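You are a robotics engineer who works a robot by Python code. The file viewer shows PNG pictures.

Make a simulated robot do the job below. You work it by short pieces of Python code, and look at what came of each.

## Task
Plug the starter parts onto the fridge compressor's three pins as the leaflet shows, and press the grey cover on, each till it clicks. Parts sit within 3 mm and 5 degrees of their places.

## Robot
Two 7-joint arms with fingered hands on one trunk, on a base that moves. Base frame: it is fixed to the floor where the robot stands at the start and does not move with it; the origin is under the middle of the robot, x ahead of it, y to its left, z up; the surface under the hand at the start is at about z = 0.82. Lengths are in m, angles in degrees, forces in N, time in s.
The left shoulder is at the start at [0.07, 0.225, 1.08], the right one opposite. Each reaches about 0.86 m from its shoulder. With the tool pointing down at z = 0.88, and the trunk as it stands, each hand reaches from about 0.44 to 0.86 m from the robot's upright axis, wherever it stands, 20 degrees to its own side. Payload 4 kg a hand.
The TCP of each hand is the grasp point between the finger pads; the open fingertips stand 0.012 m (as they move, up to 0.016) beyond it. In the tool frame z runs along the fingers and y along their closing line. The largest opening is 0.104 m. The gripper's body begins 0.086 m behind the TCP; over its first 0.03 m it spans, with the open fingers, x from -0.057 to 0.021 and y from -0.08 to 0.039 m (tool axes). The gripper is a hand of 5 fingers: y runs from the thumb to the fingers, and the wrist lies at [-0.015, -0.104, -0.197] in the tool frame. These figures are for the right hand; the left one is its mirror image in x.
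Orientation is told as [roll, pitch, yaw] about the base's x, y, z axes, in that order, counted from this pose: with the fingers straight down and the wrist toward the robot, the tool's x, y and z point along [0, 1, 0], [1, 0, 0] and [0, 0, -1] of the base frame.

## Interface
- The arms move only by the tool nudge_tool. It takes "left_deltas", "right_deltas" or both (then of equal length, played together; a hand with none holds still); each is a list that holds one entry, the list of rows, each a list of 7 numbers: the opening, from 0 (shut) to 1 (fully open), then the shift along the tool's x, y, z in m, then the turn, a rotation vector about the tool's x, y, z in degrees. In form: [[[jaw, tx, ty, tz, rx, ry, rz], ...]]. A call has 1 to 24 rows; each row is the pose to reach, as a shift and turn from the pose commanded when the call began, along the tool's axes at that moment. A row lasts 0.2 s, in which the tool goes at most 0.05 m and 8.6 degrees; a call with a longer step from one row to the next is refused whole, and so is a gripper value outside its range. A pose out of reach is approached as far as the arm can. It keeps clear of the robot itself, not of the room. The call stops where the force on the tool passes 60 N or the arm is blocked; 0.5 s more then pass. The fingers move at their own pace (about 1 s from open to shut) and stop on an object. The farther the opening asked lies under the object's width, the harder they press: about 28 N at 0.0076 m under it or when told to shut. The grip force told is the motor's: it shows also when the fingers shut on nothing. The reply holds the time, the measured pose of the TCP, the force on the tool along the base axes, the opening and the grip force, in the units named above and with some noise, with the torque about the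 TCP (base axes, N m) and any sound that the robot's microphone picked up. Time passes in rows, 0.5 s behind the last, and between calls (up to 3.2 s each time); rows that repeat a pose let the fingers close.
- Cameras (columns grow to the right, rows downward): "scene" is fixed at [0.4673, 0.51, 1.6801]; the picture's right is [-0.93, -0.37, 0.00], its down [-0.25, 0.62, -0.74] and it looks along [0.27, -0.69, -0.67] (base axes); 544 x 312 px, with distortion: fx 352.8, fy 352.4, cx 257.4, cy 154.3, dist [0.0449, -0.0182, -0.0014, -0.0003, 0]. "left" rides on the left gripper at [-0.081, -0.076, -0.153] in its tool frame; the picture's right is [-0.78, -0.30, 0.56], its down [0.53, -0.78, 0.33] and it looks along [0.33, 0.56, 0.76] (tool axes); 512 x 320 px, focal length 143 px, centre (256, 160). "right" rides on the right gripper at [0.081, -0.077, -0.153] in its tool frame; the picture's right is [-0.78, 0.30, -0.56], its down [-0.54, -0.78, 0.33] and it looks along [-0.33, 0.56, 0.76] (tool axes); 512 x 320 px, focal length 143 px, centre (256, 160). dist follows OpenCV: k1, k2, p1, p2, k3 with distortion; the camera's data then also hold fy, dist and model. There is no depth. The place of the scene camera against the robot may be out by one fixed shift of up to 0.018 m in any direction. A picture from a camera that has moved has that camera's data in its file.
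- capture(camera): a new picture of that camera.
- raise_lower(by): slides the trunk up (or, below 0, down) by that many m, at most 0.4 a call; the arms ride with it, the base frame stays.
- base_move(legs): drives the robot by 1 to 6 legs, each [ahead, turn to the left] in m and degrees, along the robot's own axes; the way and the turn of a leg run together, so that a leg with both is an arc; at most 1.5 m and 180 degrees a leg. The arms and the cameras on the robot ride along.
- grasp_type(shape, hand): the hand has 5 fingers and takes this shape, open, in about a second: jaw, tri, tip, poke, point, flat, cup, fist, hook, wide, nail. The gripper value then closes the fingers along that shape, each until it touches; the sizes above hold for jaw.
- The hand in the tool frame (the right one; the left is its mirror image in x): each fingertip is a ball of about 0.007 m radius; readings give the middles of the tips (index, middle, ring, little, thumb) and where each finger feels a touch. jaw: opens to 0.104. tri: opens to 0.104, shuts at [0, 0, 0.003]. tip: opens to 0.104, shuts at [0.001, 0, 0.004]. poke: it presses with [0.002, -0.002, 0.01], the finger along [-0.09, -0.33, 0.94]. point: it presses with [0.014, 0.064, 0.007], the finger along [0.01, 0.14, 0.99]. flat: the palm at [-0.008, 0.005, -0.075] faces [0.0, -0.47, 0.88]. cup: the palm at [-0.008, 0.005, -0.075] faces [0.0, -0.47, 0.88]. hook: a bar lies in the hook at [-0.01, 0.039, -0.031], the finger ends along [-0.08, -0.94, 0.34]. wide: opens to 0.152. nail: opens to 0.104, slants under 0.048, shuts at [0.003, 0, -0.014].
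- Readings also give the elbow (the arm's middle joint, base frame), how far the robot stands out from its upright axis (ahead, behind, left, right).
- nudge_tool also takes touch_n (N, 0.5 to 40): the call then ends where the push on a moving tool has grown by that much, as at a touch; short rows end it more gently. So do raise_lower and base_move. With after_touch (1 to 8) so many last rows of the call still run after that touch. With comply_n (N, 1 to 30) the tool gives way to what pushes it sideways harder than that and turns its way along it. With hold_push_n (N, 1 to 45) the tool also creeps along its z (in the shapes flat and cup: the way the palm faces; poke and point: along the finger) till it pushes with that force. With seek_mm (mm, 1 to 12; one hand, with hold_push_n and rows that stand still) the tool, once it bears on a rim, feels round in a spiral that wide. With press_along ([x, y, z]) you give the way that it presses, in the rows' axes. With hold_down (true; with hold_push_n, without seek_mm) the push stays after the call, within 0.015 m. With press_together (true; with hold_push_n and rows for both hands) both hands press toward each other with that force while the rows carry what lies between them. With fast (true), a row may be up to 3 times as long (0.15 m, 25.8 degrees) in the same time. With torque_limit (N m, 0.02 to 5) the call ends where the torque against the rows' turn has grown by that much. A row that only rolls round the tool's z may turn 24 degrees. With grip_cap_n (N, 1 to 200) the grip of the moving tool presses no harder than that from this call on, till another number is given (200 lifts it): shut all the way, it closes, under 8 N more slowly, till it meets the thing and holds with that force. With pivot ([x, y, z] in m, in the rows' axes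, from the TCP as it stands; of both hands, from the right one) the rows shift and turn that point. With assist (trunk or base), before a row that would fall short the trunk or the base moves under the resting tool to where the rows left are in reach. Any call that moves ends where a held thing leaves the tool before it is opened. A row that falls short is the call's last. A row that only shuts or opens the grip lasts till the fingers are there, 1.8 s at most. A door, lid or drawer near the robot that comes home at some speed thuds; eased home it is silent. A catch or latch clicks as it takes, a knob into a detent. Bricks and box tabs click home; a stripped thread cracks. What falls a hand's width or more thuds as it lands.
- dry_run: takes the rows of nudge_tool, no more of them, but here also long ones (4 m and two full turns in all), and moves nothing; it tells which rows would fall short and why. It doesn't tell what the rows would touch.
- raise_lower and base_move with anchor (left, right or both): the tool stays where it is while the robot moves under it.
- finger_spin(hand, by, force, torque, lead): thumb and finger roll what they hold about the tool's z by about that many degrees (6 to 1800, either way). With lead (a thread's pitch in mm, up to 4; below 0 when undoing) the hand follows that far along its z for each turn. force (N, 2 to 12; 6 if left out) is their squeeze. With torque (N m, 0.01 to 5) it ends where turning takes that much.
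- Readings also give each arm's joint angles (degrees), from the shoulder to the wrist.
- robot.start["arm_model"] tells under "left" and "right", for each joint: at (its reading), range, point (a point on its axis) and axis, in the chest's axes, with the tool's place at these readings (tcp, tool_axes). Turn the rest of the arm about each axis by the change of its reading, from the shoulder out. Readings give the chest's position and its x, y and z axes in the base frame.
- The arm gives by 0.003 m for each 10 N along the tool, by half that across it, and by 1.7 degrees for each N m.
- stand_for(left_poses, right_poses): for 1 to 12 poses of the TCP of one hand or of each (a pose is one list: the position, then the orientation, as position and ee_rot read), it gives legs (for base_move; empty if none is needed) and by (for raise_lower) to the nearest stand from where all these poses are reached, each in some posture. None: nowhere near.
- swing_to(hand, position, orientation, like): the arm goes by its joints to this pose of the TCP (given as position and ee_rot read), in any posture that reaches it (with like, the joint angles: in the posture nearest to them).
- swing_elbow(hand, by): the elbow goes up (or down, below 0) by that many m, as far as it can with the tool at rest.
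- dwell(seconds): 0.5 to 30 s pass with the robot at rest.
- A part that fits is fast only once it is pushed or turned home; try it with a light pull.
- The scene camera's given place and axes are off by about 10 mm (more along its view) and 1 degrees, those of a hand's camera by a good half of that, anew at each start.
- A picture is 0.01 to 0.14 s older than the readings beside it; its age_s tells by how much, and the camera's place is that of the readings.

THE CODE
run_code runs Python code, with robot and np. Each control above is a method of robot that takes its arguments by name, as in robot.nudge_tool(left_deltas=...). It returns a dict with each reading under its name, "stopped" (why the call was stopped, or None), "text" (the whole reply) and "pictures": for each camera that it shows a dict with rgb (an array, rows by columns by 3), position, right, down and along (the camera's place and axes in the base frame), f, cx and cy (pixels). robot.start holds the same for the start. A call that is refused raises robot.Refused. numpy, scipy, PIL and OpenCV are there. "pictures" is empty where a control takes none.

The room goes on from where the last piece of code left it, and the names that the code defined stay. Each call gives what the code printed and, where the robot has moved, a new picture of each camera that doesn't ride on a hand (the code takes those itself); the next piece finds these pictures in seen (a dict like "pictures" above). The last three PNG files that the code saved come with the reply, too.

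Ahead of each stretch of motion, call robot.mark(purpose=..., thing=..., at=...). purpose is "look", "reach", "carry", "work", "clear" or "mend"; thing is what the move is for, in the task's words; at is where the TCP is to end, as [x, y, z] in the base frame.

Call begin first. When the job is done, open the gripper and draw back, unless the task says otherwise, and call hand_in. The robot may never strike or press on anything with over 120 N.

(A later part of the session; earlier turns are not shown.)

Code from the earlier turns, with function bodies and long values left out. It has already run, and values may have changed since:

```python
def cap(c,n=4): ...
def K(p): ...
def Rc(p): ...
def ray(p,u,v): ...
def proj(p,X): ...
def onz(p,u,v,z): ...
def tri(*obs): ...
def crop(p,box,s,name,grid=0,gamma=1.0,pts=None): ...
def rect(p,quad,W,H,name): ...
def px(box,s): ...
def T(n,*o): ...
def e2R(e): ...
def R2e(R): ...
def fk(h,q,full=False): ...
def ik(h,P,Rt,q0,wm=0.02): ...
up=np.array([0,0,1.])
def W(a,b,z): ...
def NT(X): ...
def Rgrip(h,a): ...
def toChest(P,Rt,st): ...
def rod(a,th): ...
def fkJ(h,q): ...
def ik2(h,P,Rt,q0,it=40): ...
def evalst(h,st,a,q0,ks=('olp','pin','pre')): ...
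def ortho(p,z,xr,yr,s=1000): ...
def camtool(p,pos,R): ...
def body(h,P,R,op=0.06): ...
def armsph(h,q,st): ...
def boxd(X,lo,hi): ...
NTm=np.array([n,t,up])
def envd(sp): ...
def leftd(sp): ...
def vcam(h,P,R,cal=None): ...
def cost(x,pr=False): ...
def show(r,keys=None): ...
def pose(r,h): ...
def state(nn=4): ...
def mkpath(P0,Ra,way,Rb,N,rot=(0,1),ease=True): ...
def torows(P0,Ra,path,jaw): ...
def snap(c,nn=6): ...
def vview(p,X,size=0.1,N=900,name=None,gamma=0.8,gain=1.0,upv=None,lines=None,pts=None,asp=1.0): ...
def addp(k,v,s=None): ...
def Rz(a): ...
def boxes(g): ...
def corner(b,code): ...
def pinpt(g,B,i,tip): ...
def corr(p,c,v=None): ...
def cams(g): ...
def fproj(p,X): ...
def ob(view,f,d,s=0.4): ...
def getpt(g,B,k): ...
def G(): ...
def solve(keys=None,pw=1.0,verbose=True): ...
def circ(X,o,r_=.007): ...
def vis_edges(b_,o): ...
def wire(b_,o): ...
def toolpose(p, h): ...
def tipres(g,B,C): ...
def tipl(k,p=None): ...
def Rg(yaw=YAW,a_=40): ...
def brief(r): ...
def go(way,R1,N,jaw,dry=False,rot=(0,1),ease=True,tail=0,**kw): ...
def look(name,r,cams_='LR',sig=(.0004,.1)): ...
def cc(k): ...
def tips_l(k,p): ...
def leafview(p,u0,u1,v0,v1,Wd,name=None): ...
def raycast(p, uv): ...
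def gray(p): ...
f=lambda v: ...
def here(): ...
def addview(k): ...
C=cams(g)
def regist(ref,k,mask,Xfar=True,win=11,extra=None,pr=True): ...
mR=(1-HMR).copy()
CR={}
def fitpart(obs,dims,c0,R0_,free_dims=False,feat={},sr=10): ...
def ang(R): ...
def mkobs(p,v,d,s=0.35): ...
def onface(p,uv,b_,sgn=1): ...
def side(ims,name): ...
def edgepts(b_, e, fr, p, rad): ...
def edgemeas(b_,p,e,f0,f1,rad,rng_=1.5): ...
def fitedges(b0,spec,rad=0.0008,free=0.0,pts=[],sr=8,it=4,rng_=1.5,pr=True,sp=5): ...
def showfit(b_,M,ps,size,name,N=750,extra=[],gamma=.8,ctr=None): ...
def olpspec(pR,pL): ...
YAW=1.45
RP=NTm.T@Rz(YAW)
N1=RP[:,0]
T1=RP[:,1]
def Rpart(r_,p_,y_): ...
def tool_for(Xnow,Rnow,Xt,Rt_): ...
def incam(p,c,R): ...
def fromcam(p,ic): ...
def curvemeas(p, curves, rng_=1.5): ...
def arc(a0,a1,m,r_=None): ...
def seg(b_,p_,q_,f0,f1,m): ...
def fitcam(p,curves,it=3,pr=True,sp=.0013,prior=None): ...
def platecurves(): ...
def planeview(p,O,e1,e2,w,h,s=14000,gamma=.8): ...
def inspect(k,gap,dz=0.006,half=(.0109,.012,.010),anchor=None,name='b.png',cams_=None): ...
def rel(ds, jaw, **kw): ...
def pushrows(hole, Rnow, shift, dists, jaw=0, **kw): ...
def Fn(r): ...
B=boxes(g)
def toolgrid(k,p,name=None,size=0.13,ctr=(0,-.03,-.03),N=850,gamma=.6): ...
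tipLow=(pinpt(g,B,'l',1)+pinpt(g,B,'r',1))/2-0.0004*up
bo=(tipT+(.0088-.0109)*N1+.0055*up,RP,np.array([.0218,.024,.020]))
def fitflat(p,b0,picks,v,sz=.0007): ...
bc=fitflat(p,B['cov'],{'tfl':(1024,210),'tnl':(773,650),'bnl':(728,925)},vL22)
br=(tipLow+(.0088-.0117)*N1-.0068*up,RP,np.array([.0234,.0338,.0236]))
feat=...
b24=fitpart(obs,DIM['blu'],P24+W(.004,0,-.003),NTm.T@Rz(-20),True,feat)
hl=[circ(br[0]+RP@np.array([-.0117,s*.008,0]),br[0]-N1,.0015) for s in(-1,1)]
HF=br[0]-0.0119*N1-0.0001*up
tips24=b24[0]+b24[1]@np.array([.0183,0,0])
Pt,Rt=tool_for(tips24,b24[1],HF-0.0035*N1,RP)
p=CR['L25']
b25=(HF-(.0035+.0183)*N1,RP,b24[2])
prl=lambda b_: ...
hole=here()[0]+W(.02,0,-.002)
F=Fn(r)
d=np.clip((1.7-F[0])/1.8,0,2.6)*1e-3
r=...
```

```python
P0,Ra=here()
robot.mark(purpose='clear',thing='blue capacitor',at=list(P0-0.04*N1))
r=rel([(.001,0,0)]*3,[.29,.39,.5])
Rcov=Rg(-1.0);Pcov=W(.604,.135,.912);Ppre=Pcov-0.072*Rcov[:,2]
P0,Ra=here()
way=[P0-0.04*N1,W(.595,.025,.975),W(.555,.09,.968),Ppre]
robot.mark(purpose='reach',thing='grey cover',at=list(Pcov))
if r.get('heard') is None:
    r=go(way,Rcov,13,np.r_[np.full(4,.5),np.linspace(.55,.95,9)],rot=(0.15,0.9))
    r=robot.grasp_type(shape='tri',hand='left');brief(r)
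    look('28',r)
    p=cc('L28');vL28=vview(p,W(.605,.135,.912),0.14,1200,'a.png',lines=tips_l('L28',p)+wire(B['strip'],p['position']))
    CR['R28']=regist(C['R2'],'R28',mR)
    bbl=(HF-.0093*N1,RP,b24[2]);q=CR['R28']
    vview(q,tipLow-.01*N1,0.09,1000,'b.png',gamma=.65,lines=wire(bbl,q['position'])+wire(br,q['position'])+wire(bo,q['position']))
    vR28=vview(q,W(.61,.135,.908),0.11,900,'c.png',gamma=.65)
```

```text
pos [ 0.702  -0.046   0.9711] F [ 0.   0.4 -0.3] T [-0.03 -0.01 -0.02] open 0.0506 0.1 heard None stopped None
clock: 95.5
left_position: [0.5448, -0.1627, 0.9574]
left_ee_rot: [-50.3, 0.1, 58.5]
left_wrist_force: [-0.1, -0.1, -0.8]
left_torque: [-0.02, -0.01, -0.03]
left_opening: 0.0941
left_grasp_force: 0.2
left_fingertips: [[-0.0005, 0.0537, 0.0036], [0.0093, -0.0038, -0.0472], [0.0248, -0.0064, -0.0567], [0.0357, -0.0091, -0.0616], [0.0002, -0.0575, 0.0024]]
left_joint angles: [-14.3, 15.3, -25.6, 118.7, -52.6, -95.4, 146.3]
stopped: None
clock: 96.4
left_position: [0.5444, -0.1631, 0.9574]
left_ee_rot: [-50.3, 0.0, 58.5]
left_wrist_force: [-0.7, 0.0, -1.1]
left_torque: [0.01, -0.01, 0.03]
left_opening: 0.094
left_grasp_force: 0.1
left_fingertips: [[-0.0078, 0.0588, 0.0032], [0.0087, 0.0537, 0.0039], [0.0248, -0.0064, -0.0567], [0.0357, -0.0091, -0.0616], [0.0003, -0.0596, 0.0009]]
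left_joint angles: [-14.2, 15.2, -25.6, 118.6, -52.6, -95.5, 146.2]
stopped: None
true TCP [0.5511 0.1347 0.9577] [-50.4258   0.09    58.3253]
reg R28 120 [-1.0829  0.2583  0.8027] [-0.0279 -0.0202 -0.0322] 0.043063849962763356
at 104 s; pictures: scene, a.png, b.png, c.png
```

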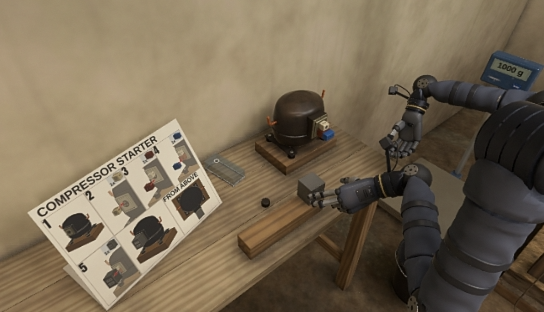

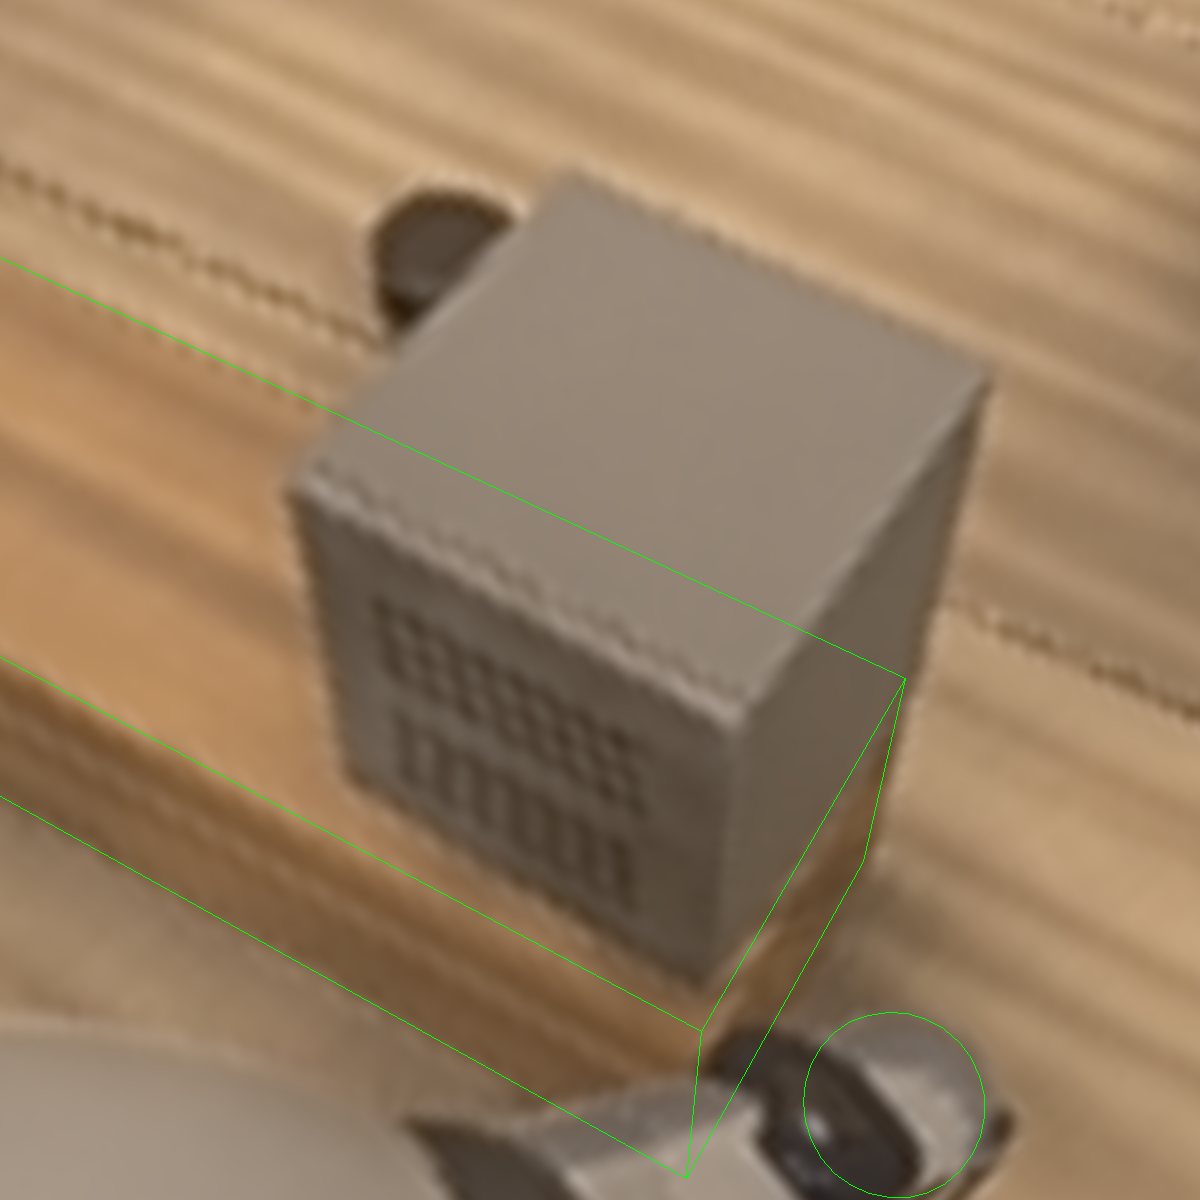

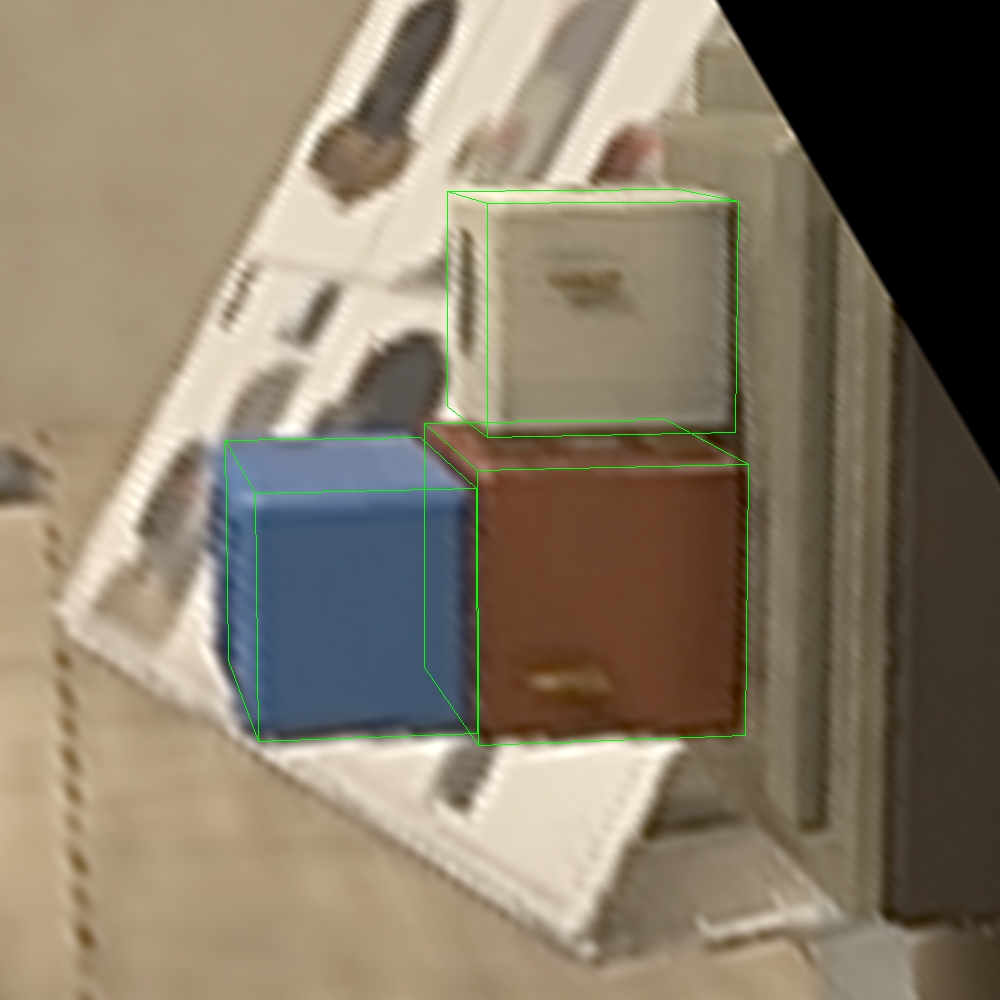

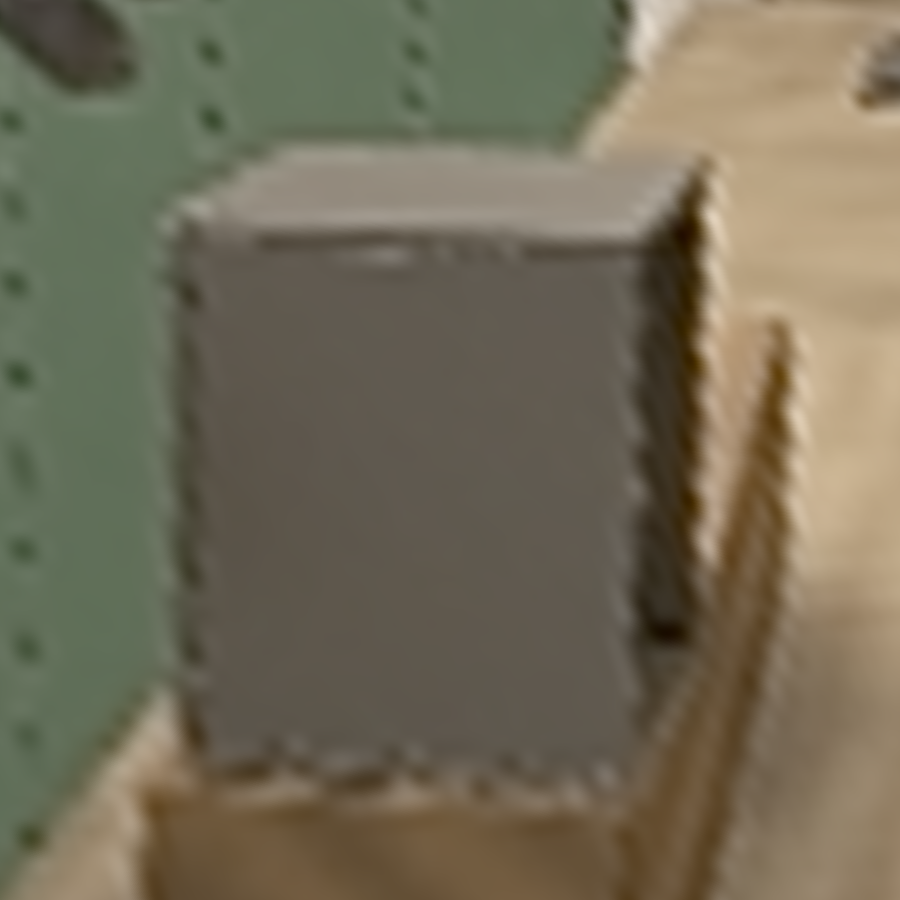

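```python
p=cc('L28')
bc=fitflat(p,(W(.611,.135,.908),NTm.T@Rz(0),bc[2]),{'tfl':(570,165),'tfr':(997,372),'tnr':(740,730),'tnl':(280,487),'bnl':(343,780),'bnr':(710,998)},vL28)
yw=ang(bc[1])[2]
Rcov=Rg(yw);ccov=bc[0]-0.005*bc[1][:,0]+0.002*up;Pcov=ccov-Rcov@np.array([0,0,.003]);print(NT(Pcov),yw)
r=go([Pcov],Rcov,8,list(np.linspace(.95,.72,8))+[.62,.54,.45,.3,0,0],tail=6,grip_cap_n=22)
look('29',r)
p=cc('L29');vview(p,ccov,0.14,1100,'a.png',lines=tips_l('L29',p)+wire(bc,p['position']))
CR['R29']=regist(C['R2'],'R29',mR);q=CR['R29'];vview(q,ccov-.015*N1,0.15,900,'b.png',gamma=.65,lines=wire(bc,q['position']))
```

```text
[0.6105 0.1327 0.9081] [ 0.    0.   -1.72] [0.0541 0.0556 0.0644] [-0.51 -2.35 -1.72  0.06  0.36  0.06 -0.22] 1.14
[0.6032 0.1329 0.912 ] -1.72
clock: 110.8
left_position: [0.5868, -0.1898, 0.9124]
left_ee_rot: [-49.7, 0.1, 58.0]
left_wrist_force: [0.5, -0.4, 0.8]
left_mean force: [0.09, -0.16, 0.11]
left_torque: [0.05, 0.02, 0.03]
left_opening: 0.0475
left_grasp_force: 21.9
left_fingertips: [[-0.0078, 0.0331, 0.0039], [0.0086, 0.0345, 0.0039], [0.0254, -0.0063, -0.0646], [0.036, -0.0076, -0.0696], [-0.0002, -0.0313, 0.0034]]
left_touch: [[-0.0079, 0.0287, 0.0034], [0.0094, 0.0294, 0.0042], -, -, [0.0004, -0.0273, 0.0031]]
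left_joint angles: [-7.4, 14.7, -23.5, 104.9, -48.5, -88.4, 149.7]
stopped: None
true TCP [0.6014 0.1347 0.9121] [-49.6393   0.0828  57.9129]
reg R29 119 [-1.093   0.2676  0.7613] [-0.0295 -0.02   -0.0302] 0.04781817684934708
at 111 s; pictures: scene, a.png, b.png
```

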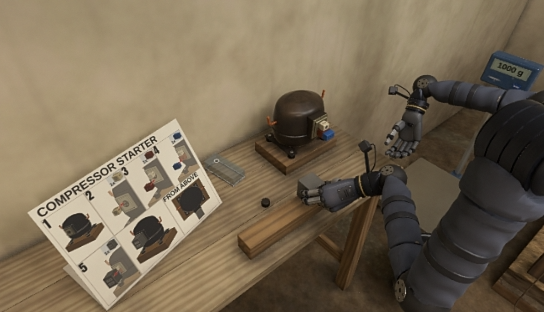

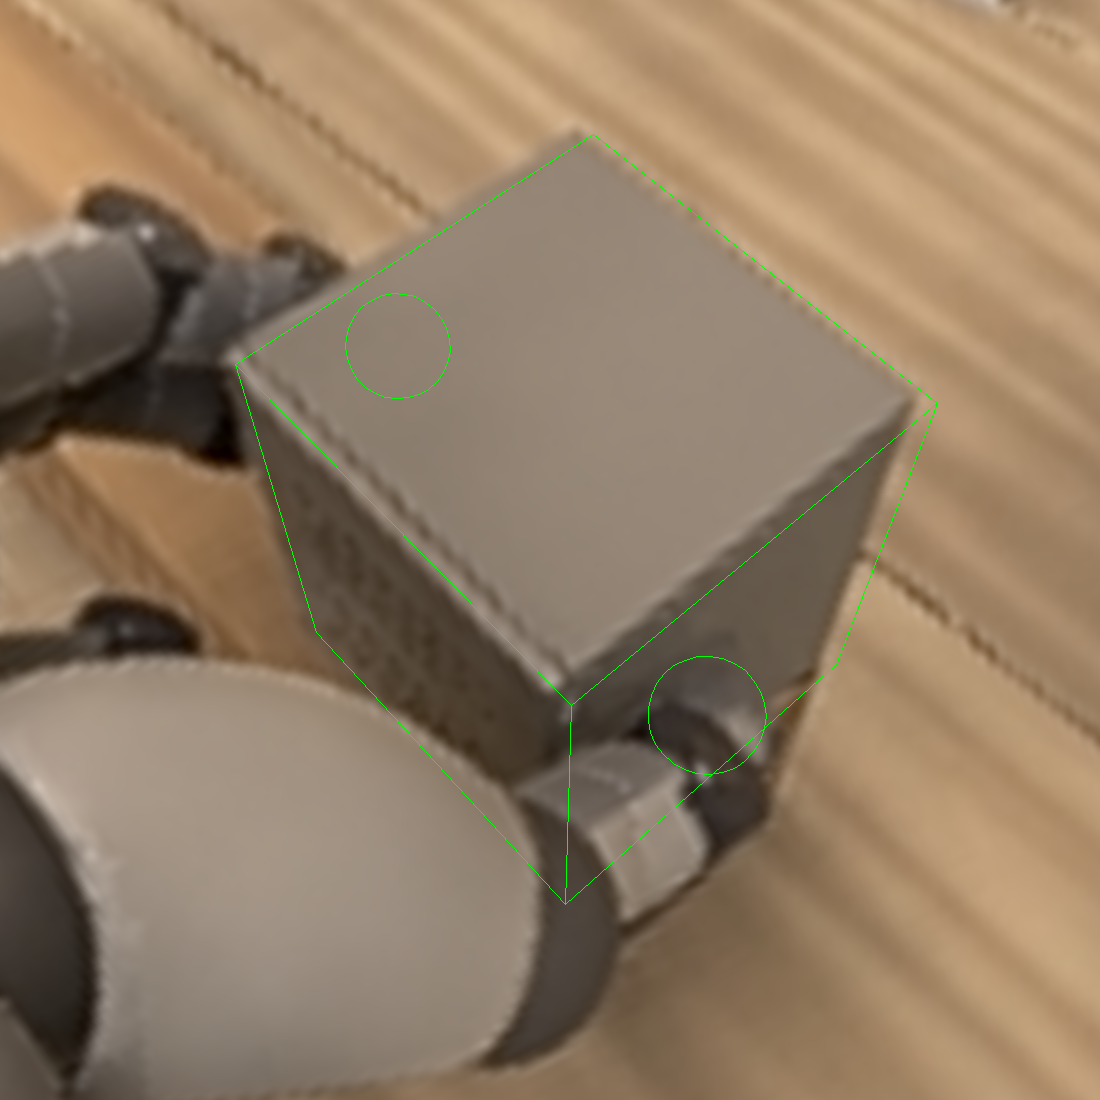

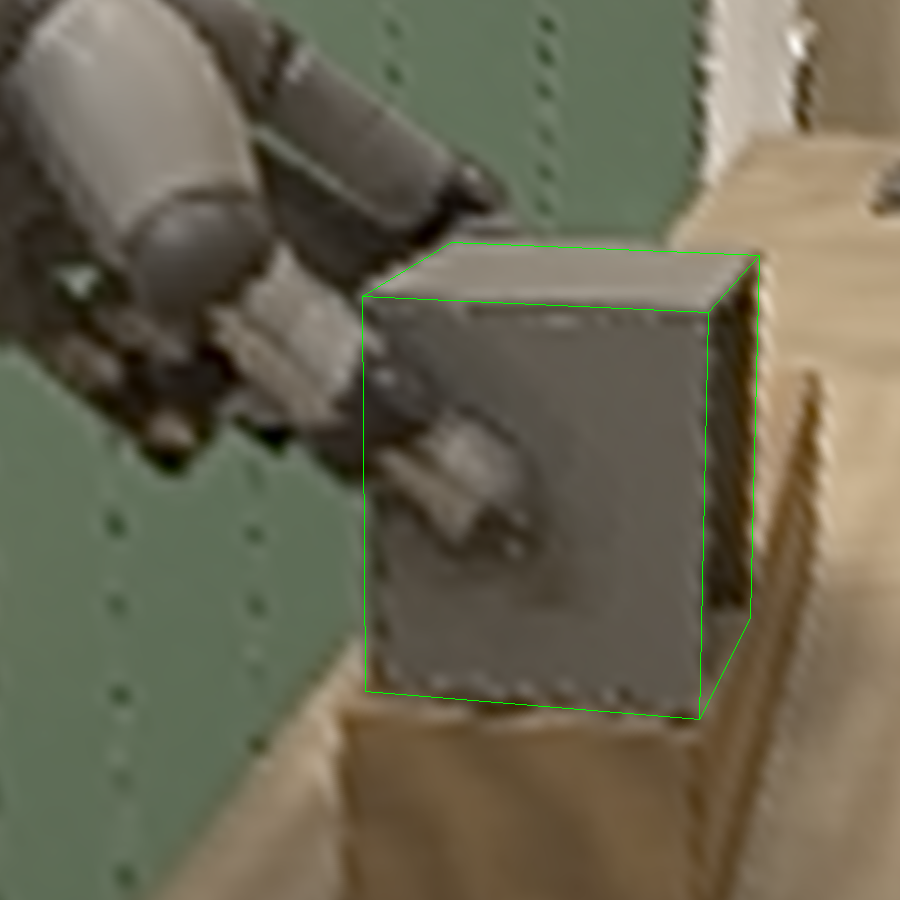

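```python
vL29=vview(cc('L29'),ccov,0.14,1100)
bc29=fitflat(cc('L29'),bc,{'tfl':(578,128),'tfr':(917,399),'tnr':(560,693),'tnl':(226,357)},vL29)
BC=B['boss'][0]-N1*B['boss'][2][0]/2;BC[2]=0.9796   # middle of the boss's front face
rim29=bc29[0]+bc29[1][:,0]*bc29[2][0]/2
Pt,Rt=tool_for(rim29,bc29[1],BC-0.056*N1,RP);print(NT(BC),NT(Pt),R2e(Rt))
P0,_=here()
way=[P0+W(-.002,0,.028),W(.605,.075,.972),Pt-0.025*N1+0.012*T1,Pt]
robot.mark(purpose='carry',thing='grey cover to the plate',at=list(Pt+0.061*N1))
go(way,Rt,14,0,dry=True,rot=(0.15,.8))
r=go(way,Rt,14,0,rot=(0.15,.8))
look('30',r)
CR['R30']=regist(C['R2'],'R30',mR);CR['L30']=cc('L30')
b30=(BC-(0.056+.027)*N1,RP,bc29[2]);q=CR['R30'];p=CR['L30']
vR30=vview(q,BC-.045*N1,0.13,1100,'a.png',gamma=.6,lines=wire(b30,q['position']),asp=1.3)
vL30=vview(p,BC-.045*N1+.01*up,0.15,1100,'b.png',gamma=.7,lines=wire(b30,p['position'])+wire(B['plate'],p['position'])+wire(bo,p['position']),asp=1.3)
planeview(C['R2'],BC-.025*T1,N1,up,.05,.085,gamma=.6).save('c.png')
```

```text
[0.6102 0.1347 0.9078] [ 0.    0.   -1.53] [0.0536 0.0557 0.0643] [-0.29  2.    0.2  -0.27 -0.52  0.04 -0.1 ] 0.94
[ 0.7422 -0.0274  0.9796] [ 0.6506 -0.0298  0.9839] [-49.6393   0.0828  60.8906]
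every row is in reach
left fingertips at the last pose, as now bent (base frame): [[0.568, -0.331, 0.987], [0.559, -0.325, 0.974], [0.485, -0.33, 1.006], [0.475, -0.326, 1.001], [0.532, -0.384, 0.982]]
clock: 114.2
left_position: [0.5429, -0.3562, 0.9821]
left_ee_rot: [-49.9, -0.1, 60.7]
left_wrist_force: [-0.1, 0.5, -0.4]
left_torque: [0.04, -0.01, 0.0]
left_opening: 0.0464
left_grasp_force: 22.3
left_fingertips: [[-0.0085, 0.0337, 0.0041], [0.0086, 0.0345, 0.0039], [0.0249, -0.0058, -0.0649], [0.0369, -0.0064, -0.0708], [-0.0002, -0.0313, 0.0034]]
left_touch: [[-0.0082, 0.0292, 0.0043], [0.0081, 0.0288, 0.0043], -, -, [-0.0003, -0.0272, 0.0029]]
left_joint angles: [17.9, -1.6, -36.7, 87.4, -51.5, -106.4, 147.8]
stopped: None
true TCP [ 0.6495 -0.0312  0.9831] [-49.9265  -0.1432  60.9083]
reg R30 94 [-0.9481  0.6342  0.5908] [-0.0525 -0.0364 -0.0358] 0.04969606115495395
at 114 s; pictures: scene, a.png, b.png, c.png
```

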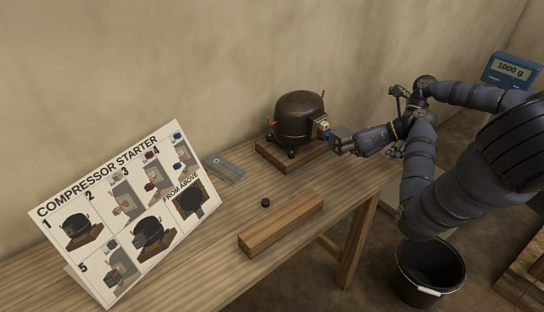

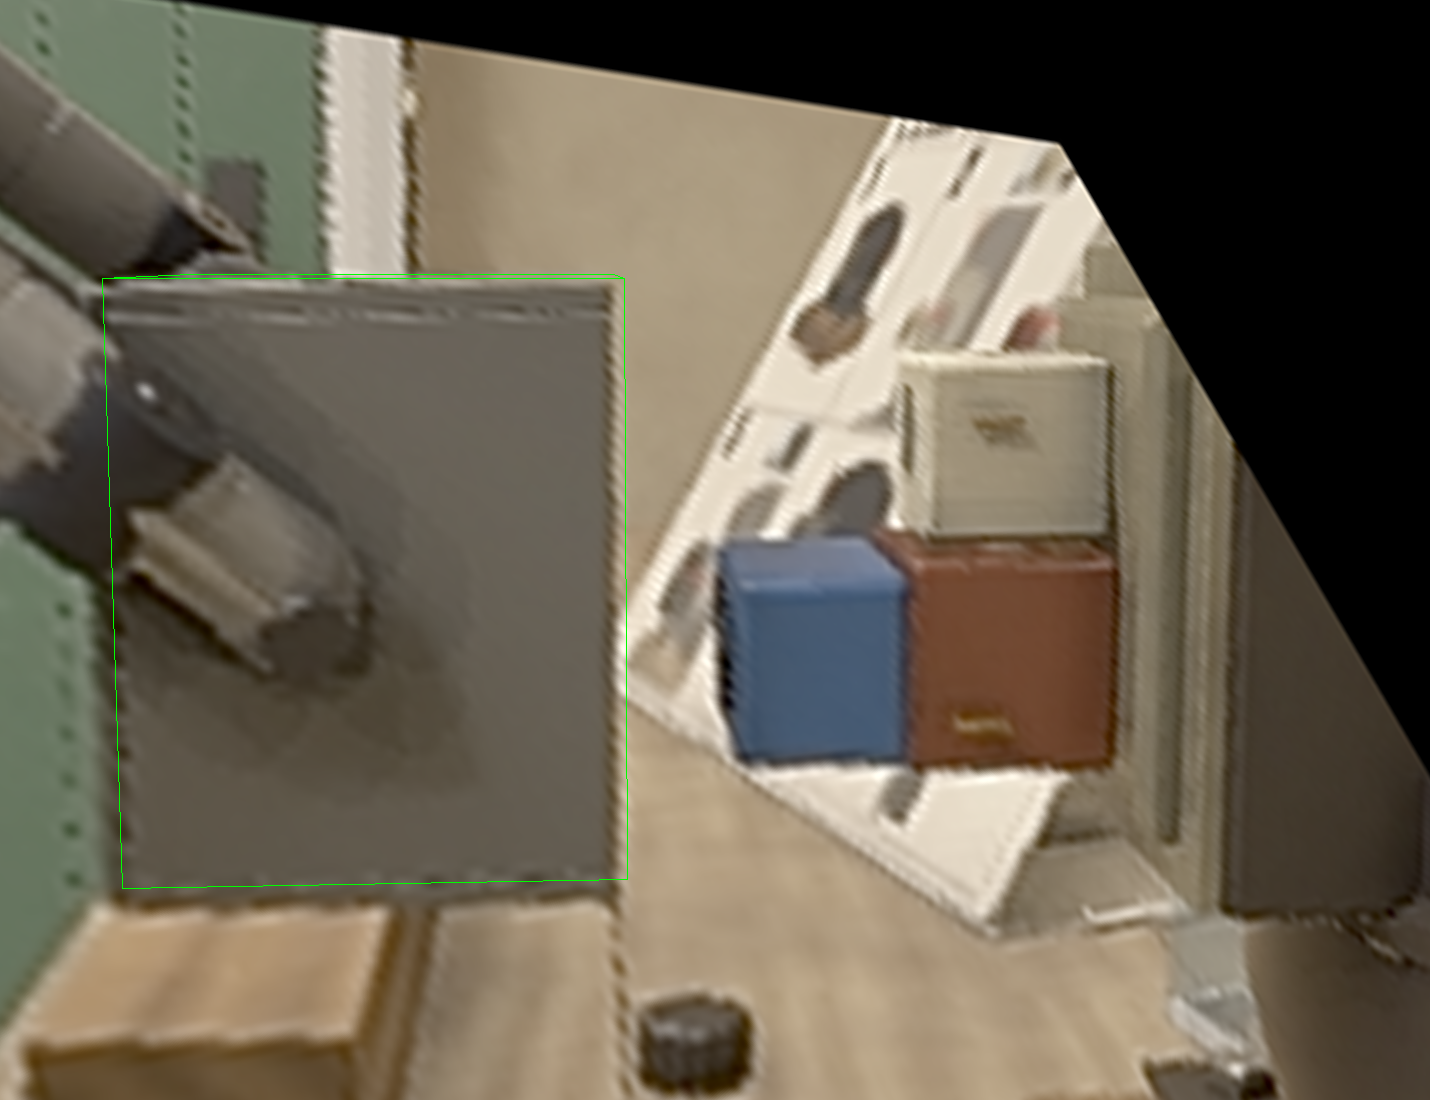

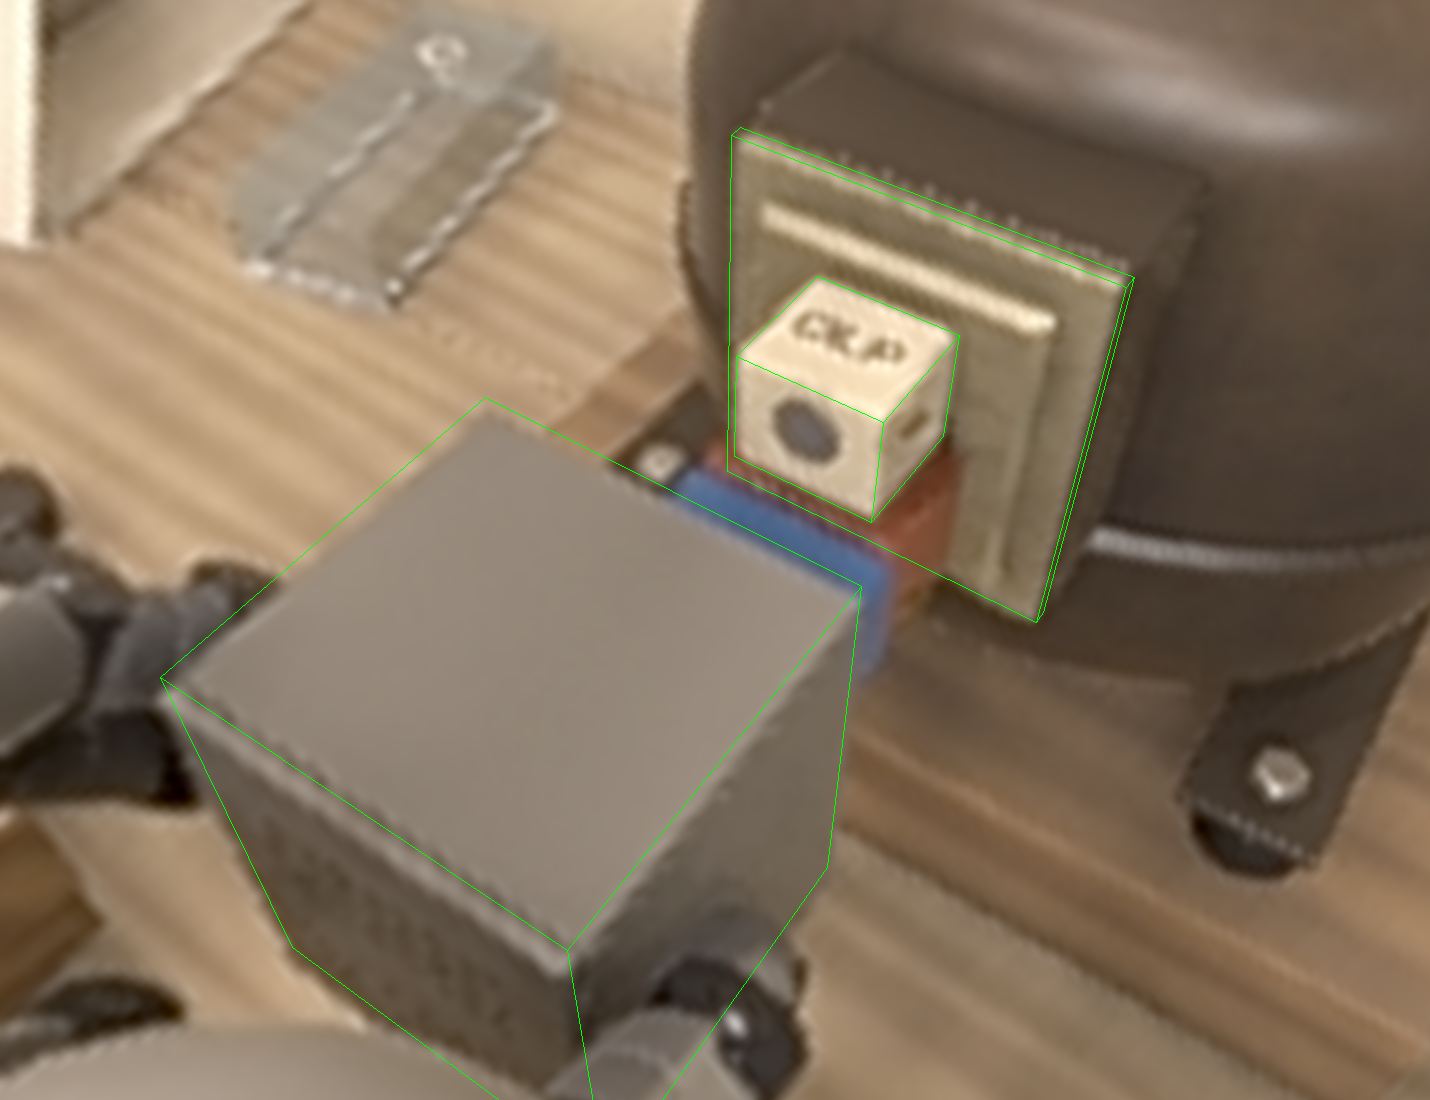

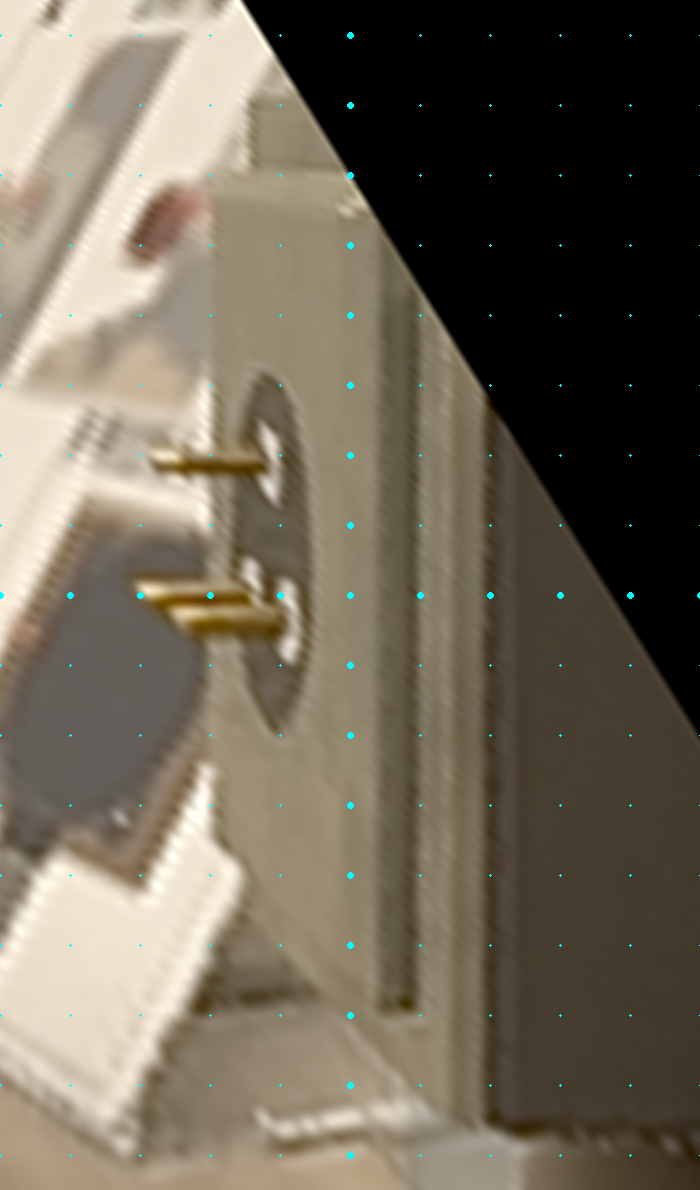

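```python
obs=mkobs(CR['R30'],vR30,{'tfr':(612,285),'bfr':(614,900),'bnr':(103,909),'tnr':(88,287)},.4)+mkobs(CR['L30'],vL30,{'tfl':(490,410),'tfr':(860,596),'tnr':(560,975),'tnl':(155,692)},.4)
b30=fitpart(obs,np.array([.054,.0558,.0652]),b30[0],RP,True)
b30e,M=fitedges(b30,[(CR['R30'],['fr','br',('nr',.05,.35),('tr',.4,.9)]),(CR['L30'],['tf','tl','tn','tr',('fr',.4,.9),('nl',.1,.6)])],free=.4,sr=2,rad=.0005)
for b_ in (b30,b30e): print('rim-BC',RP.T@(b_[0]+b_[1][:,0]*b_[2][0]/2-BC))
showfit(b30e,M,[CR['R30'],CR['L30']],0.11,'a.png',N=850,gamma=.65)
```

```text
centre [ 0.6579 -0.0303  0.9781] roll,pitch(nose down +),yaw [-0.43  0.07  0.98] dims [0.0541 0.0558 0.0654] sd [0.29 0.4  0.37 0.76 0.43 0.46] res 1.49
centre [ 0.6578 -0.0304  0.9781] r,p,y [ 0.1  -0.42  1.03] dims [0.0546 0.0559 0.066 ] sd [0.06 0.07 0.08 0.19 0.13 0.12] n 92 rms 0.9
rim-BC [-0.0573 -0.0011 -0.0015]
rim-BC [-0.0571 -0.0011 -0.0013]
at 114 s; pictures: a.png
```

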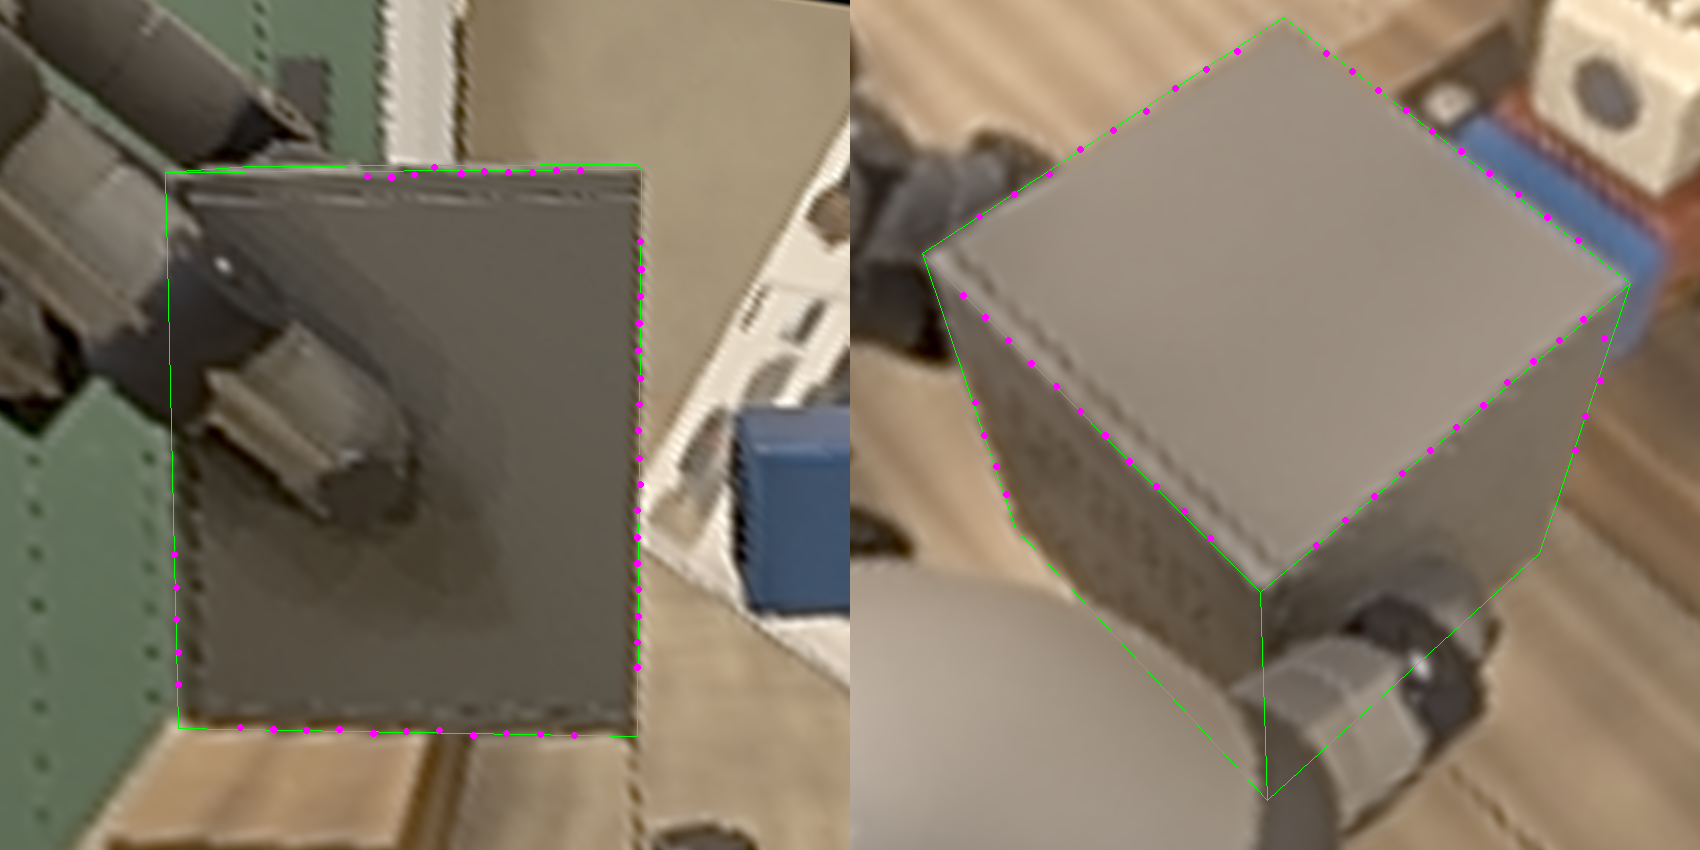

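```python
DC_=np.array([.0544,.0559,.0658])
rim=BC+RP@np.array([-.0572,-.0011,-.0014])
robot.mark(purpose='work',thing='grey cover over the parts onto the plate',at=list(here()[0]+0.062*N1+.0011*T1+.0014*up))
r=pushrows(rim,Rpart(0,-.3,1.0),(0,.0011,.0014),np.r_[.003,np.linspace(.008,.0535,11)],touch_n=3)
look('31',r)
CR['R31']=regist(C['R2'],'R31',mR);CR['L31']=cc('L31')
b31=(BC-(0.0037+.0272)*N1,RP,DC_);q=CR['R31'];p=CR['L31']
vR31=vview(q,BC-.02*N1,0.11,1100,'a.png',gamma=.6,lines=wire(b31,q['position']))
vL31=vview(p,BC-.015*N1+.02*up,0.12,1100,'b.png',gamma=.7,lines=wire(b31,p['position'])+wire(B['plate'],p['position']))
```

```text
pos [ 0.7033 -0.0476  0.9837] F [ 0.4  0.5 -1. ] T [ 0.    0.   -0.01] open 0.0464 22.1 heard None stopped None
true TCP [ 0.7033 -0.0287  0.9851] [-49.5353   0.2154  61.2927]
reg R31 58 [-1.4816 -0.2035  0.4887] [ 0.0173  0.0615 -0.0053] 0.07934837644941695
at 117 s; pictures: scene, a.png, b.png
```

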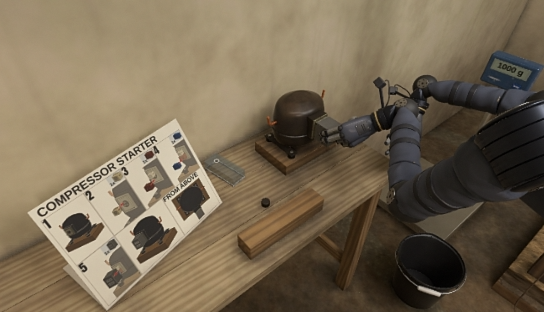

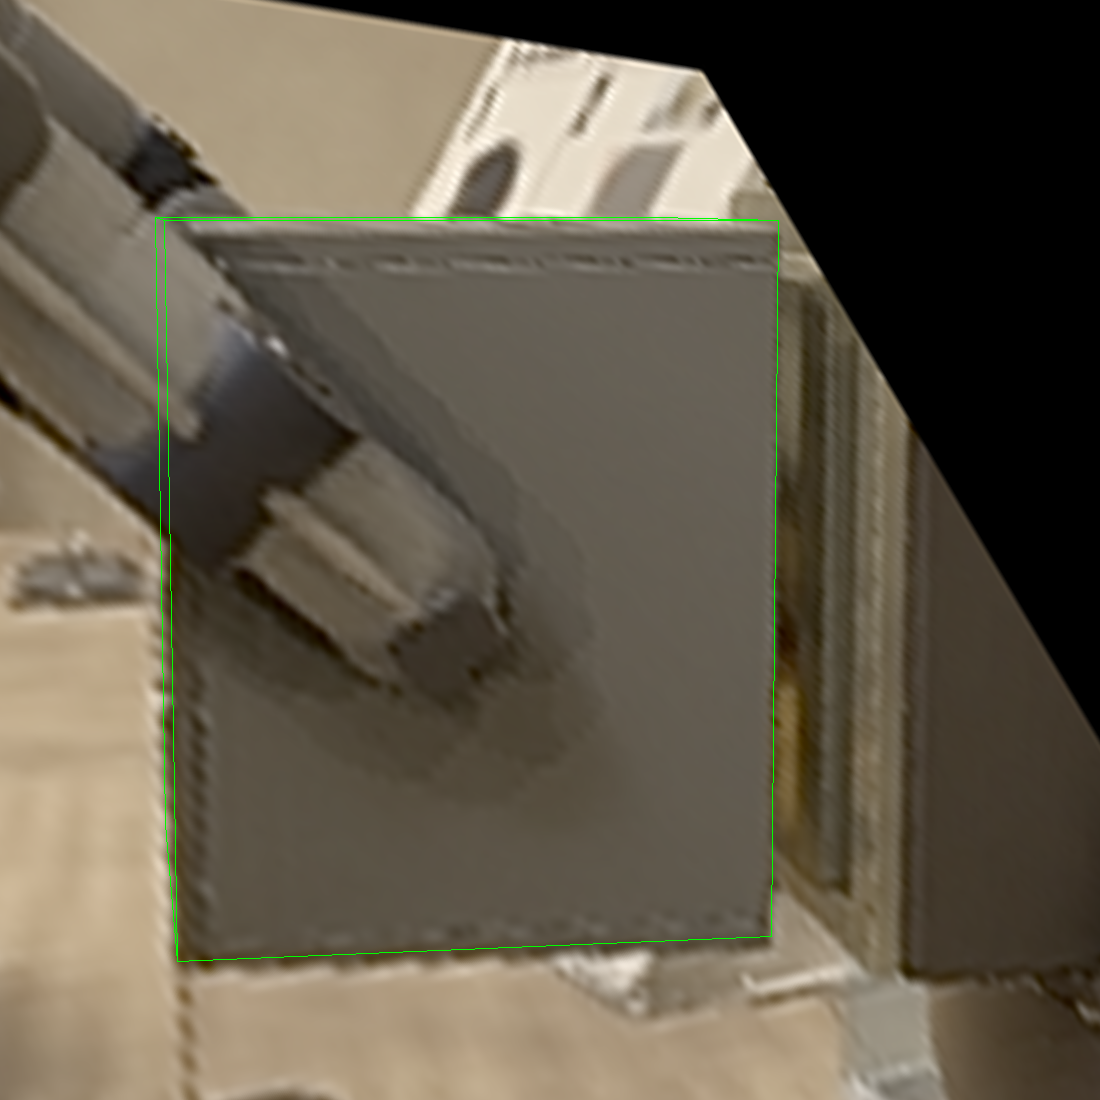

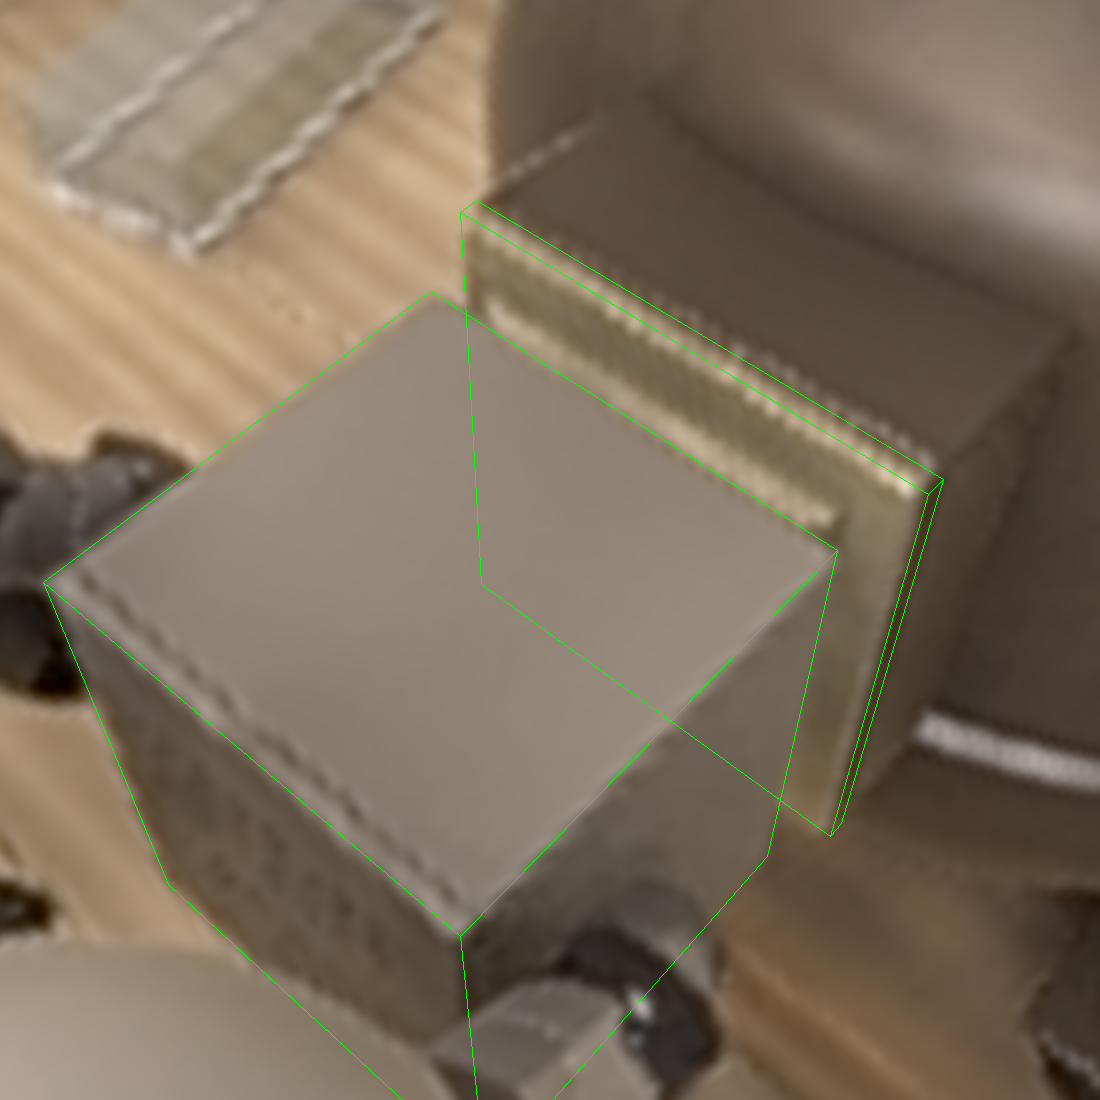

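```python
r=pushrows(BC-.0037*N1,RP,(0,.0003,.00055),[.001,.0025,.004,.0055,.007,.009,.011,.013,.015,.017,.017,.017],touch_n=16)
look('32',r)
def covcheck(k):
    CR['R'+k]=regist(C['R2'],'R'+k,mR);CR['L'+k]=cc('L'+k);q=CR['R'+k];p=CR['L'+k]
    b_=(BC+(0.0052-.0272)*N1,RP,DC_)
    vview(q,BC-.015*N1,0.11,1000,'a.png',gamma=.6,lines=wire(b_,q['position']))
    vview(p,BC-.015*N1+.02*up,0.12,1000,'b.png',gamma=.7,lines=wire(b_,p['position'])+wire(B['plate'],p['position']))
covcheck('32')
```

```text
pos [ 0.7122 -0.0463  0.9859] F [-13.6  -0.5  -1.6] T [-0.18  0.05  0.1 ] open 0.0466 22.0 heard snap stopped None
true TCP [ 0.7127 -0.0286  0.9848] [-49.2255   0.211   61.6133]
reg R32 56 [-0.9621  0.8855 -1.0057] [-0.1439 -0.0429 -0.1777] 0.2377131772483807
at 120 s; pictures: scene, a.png, b.png
```

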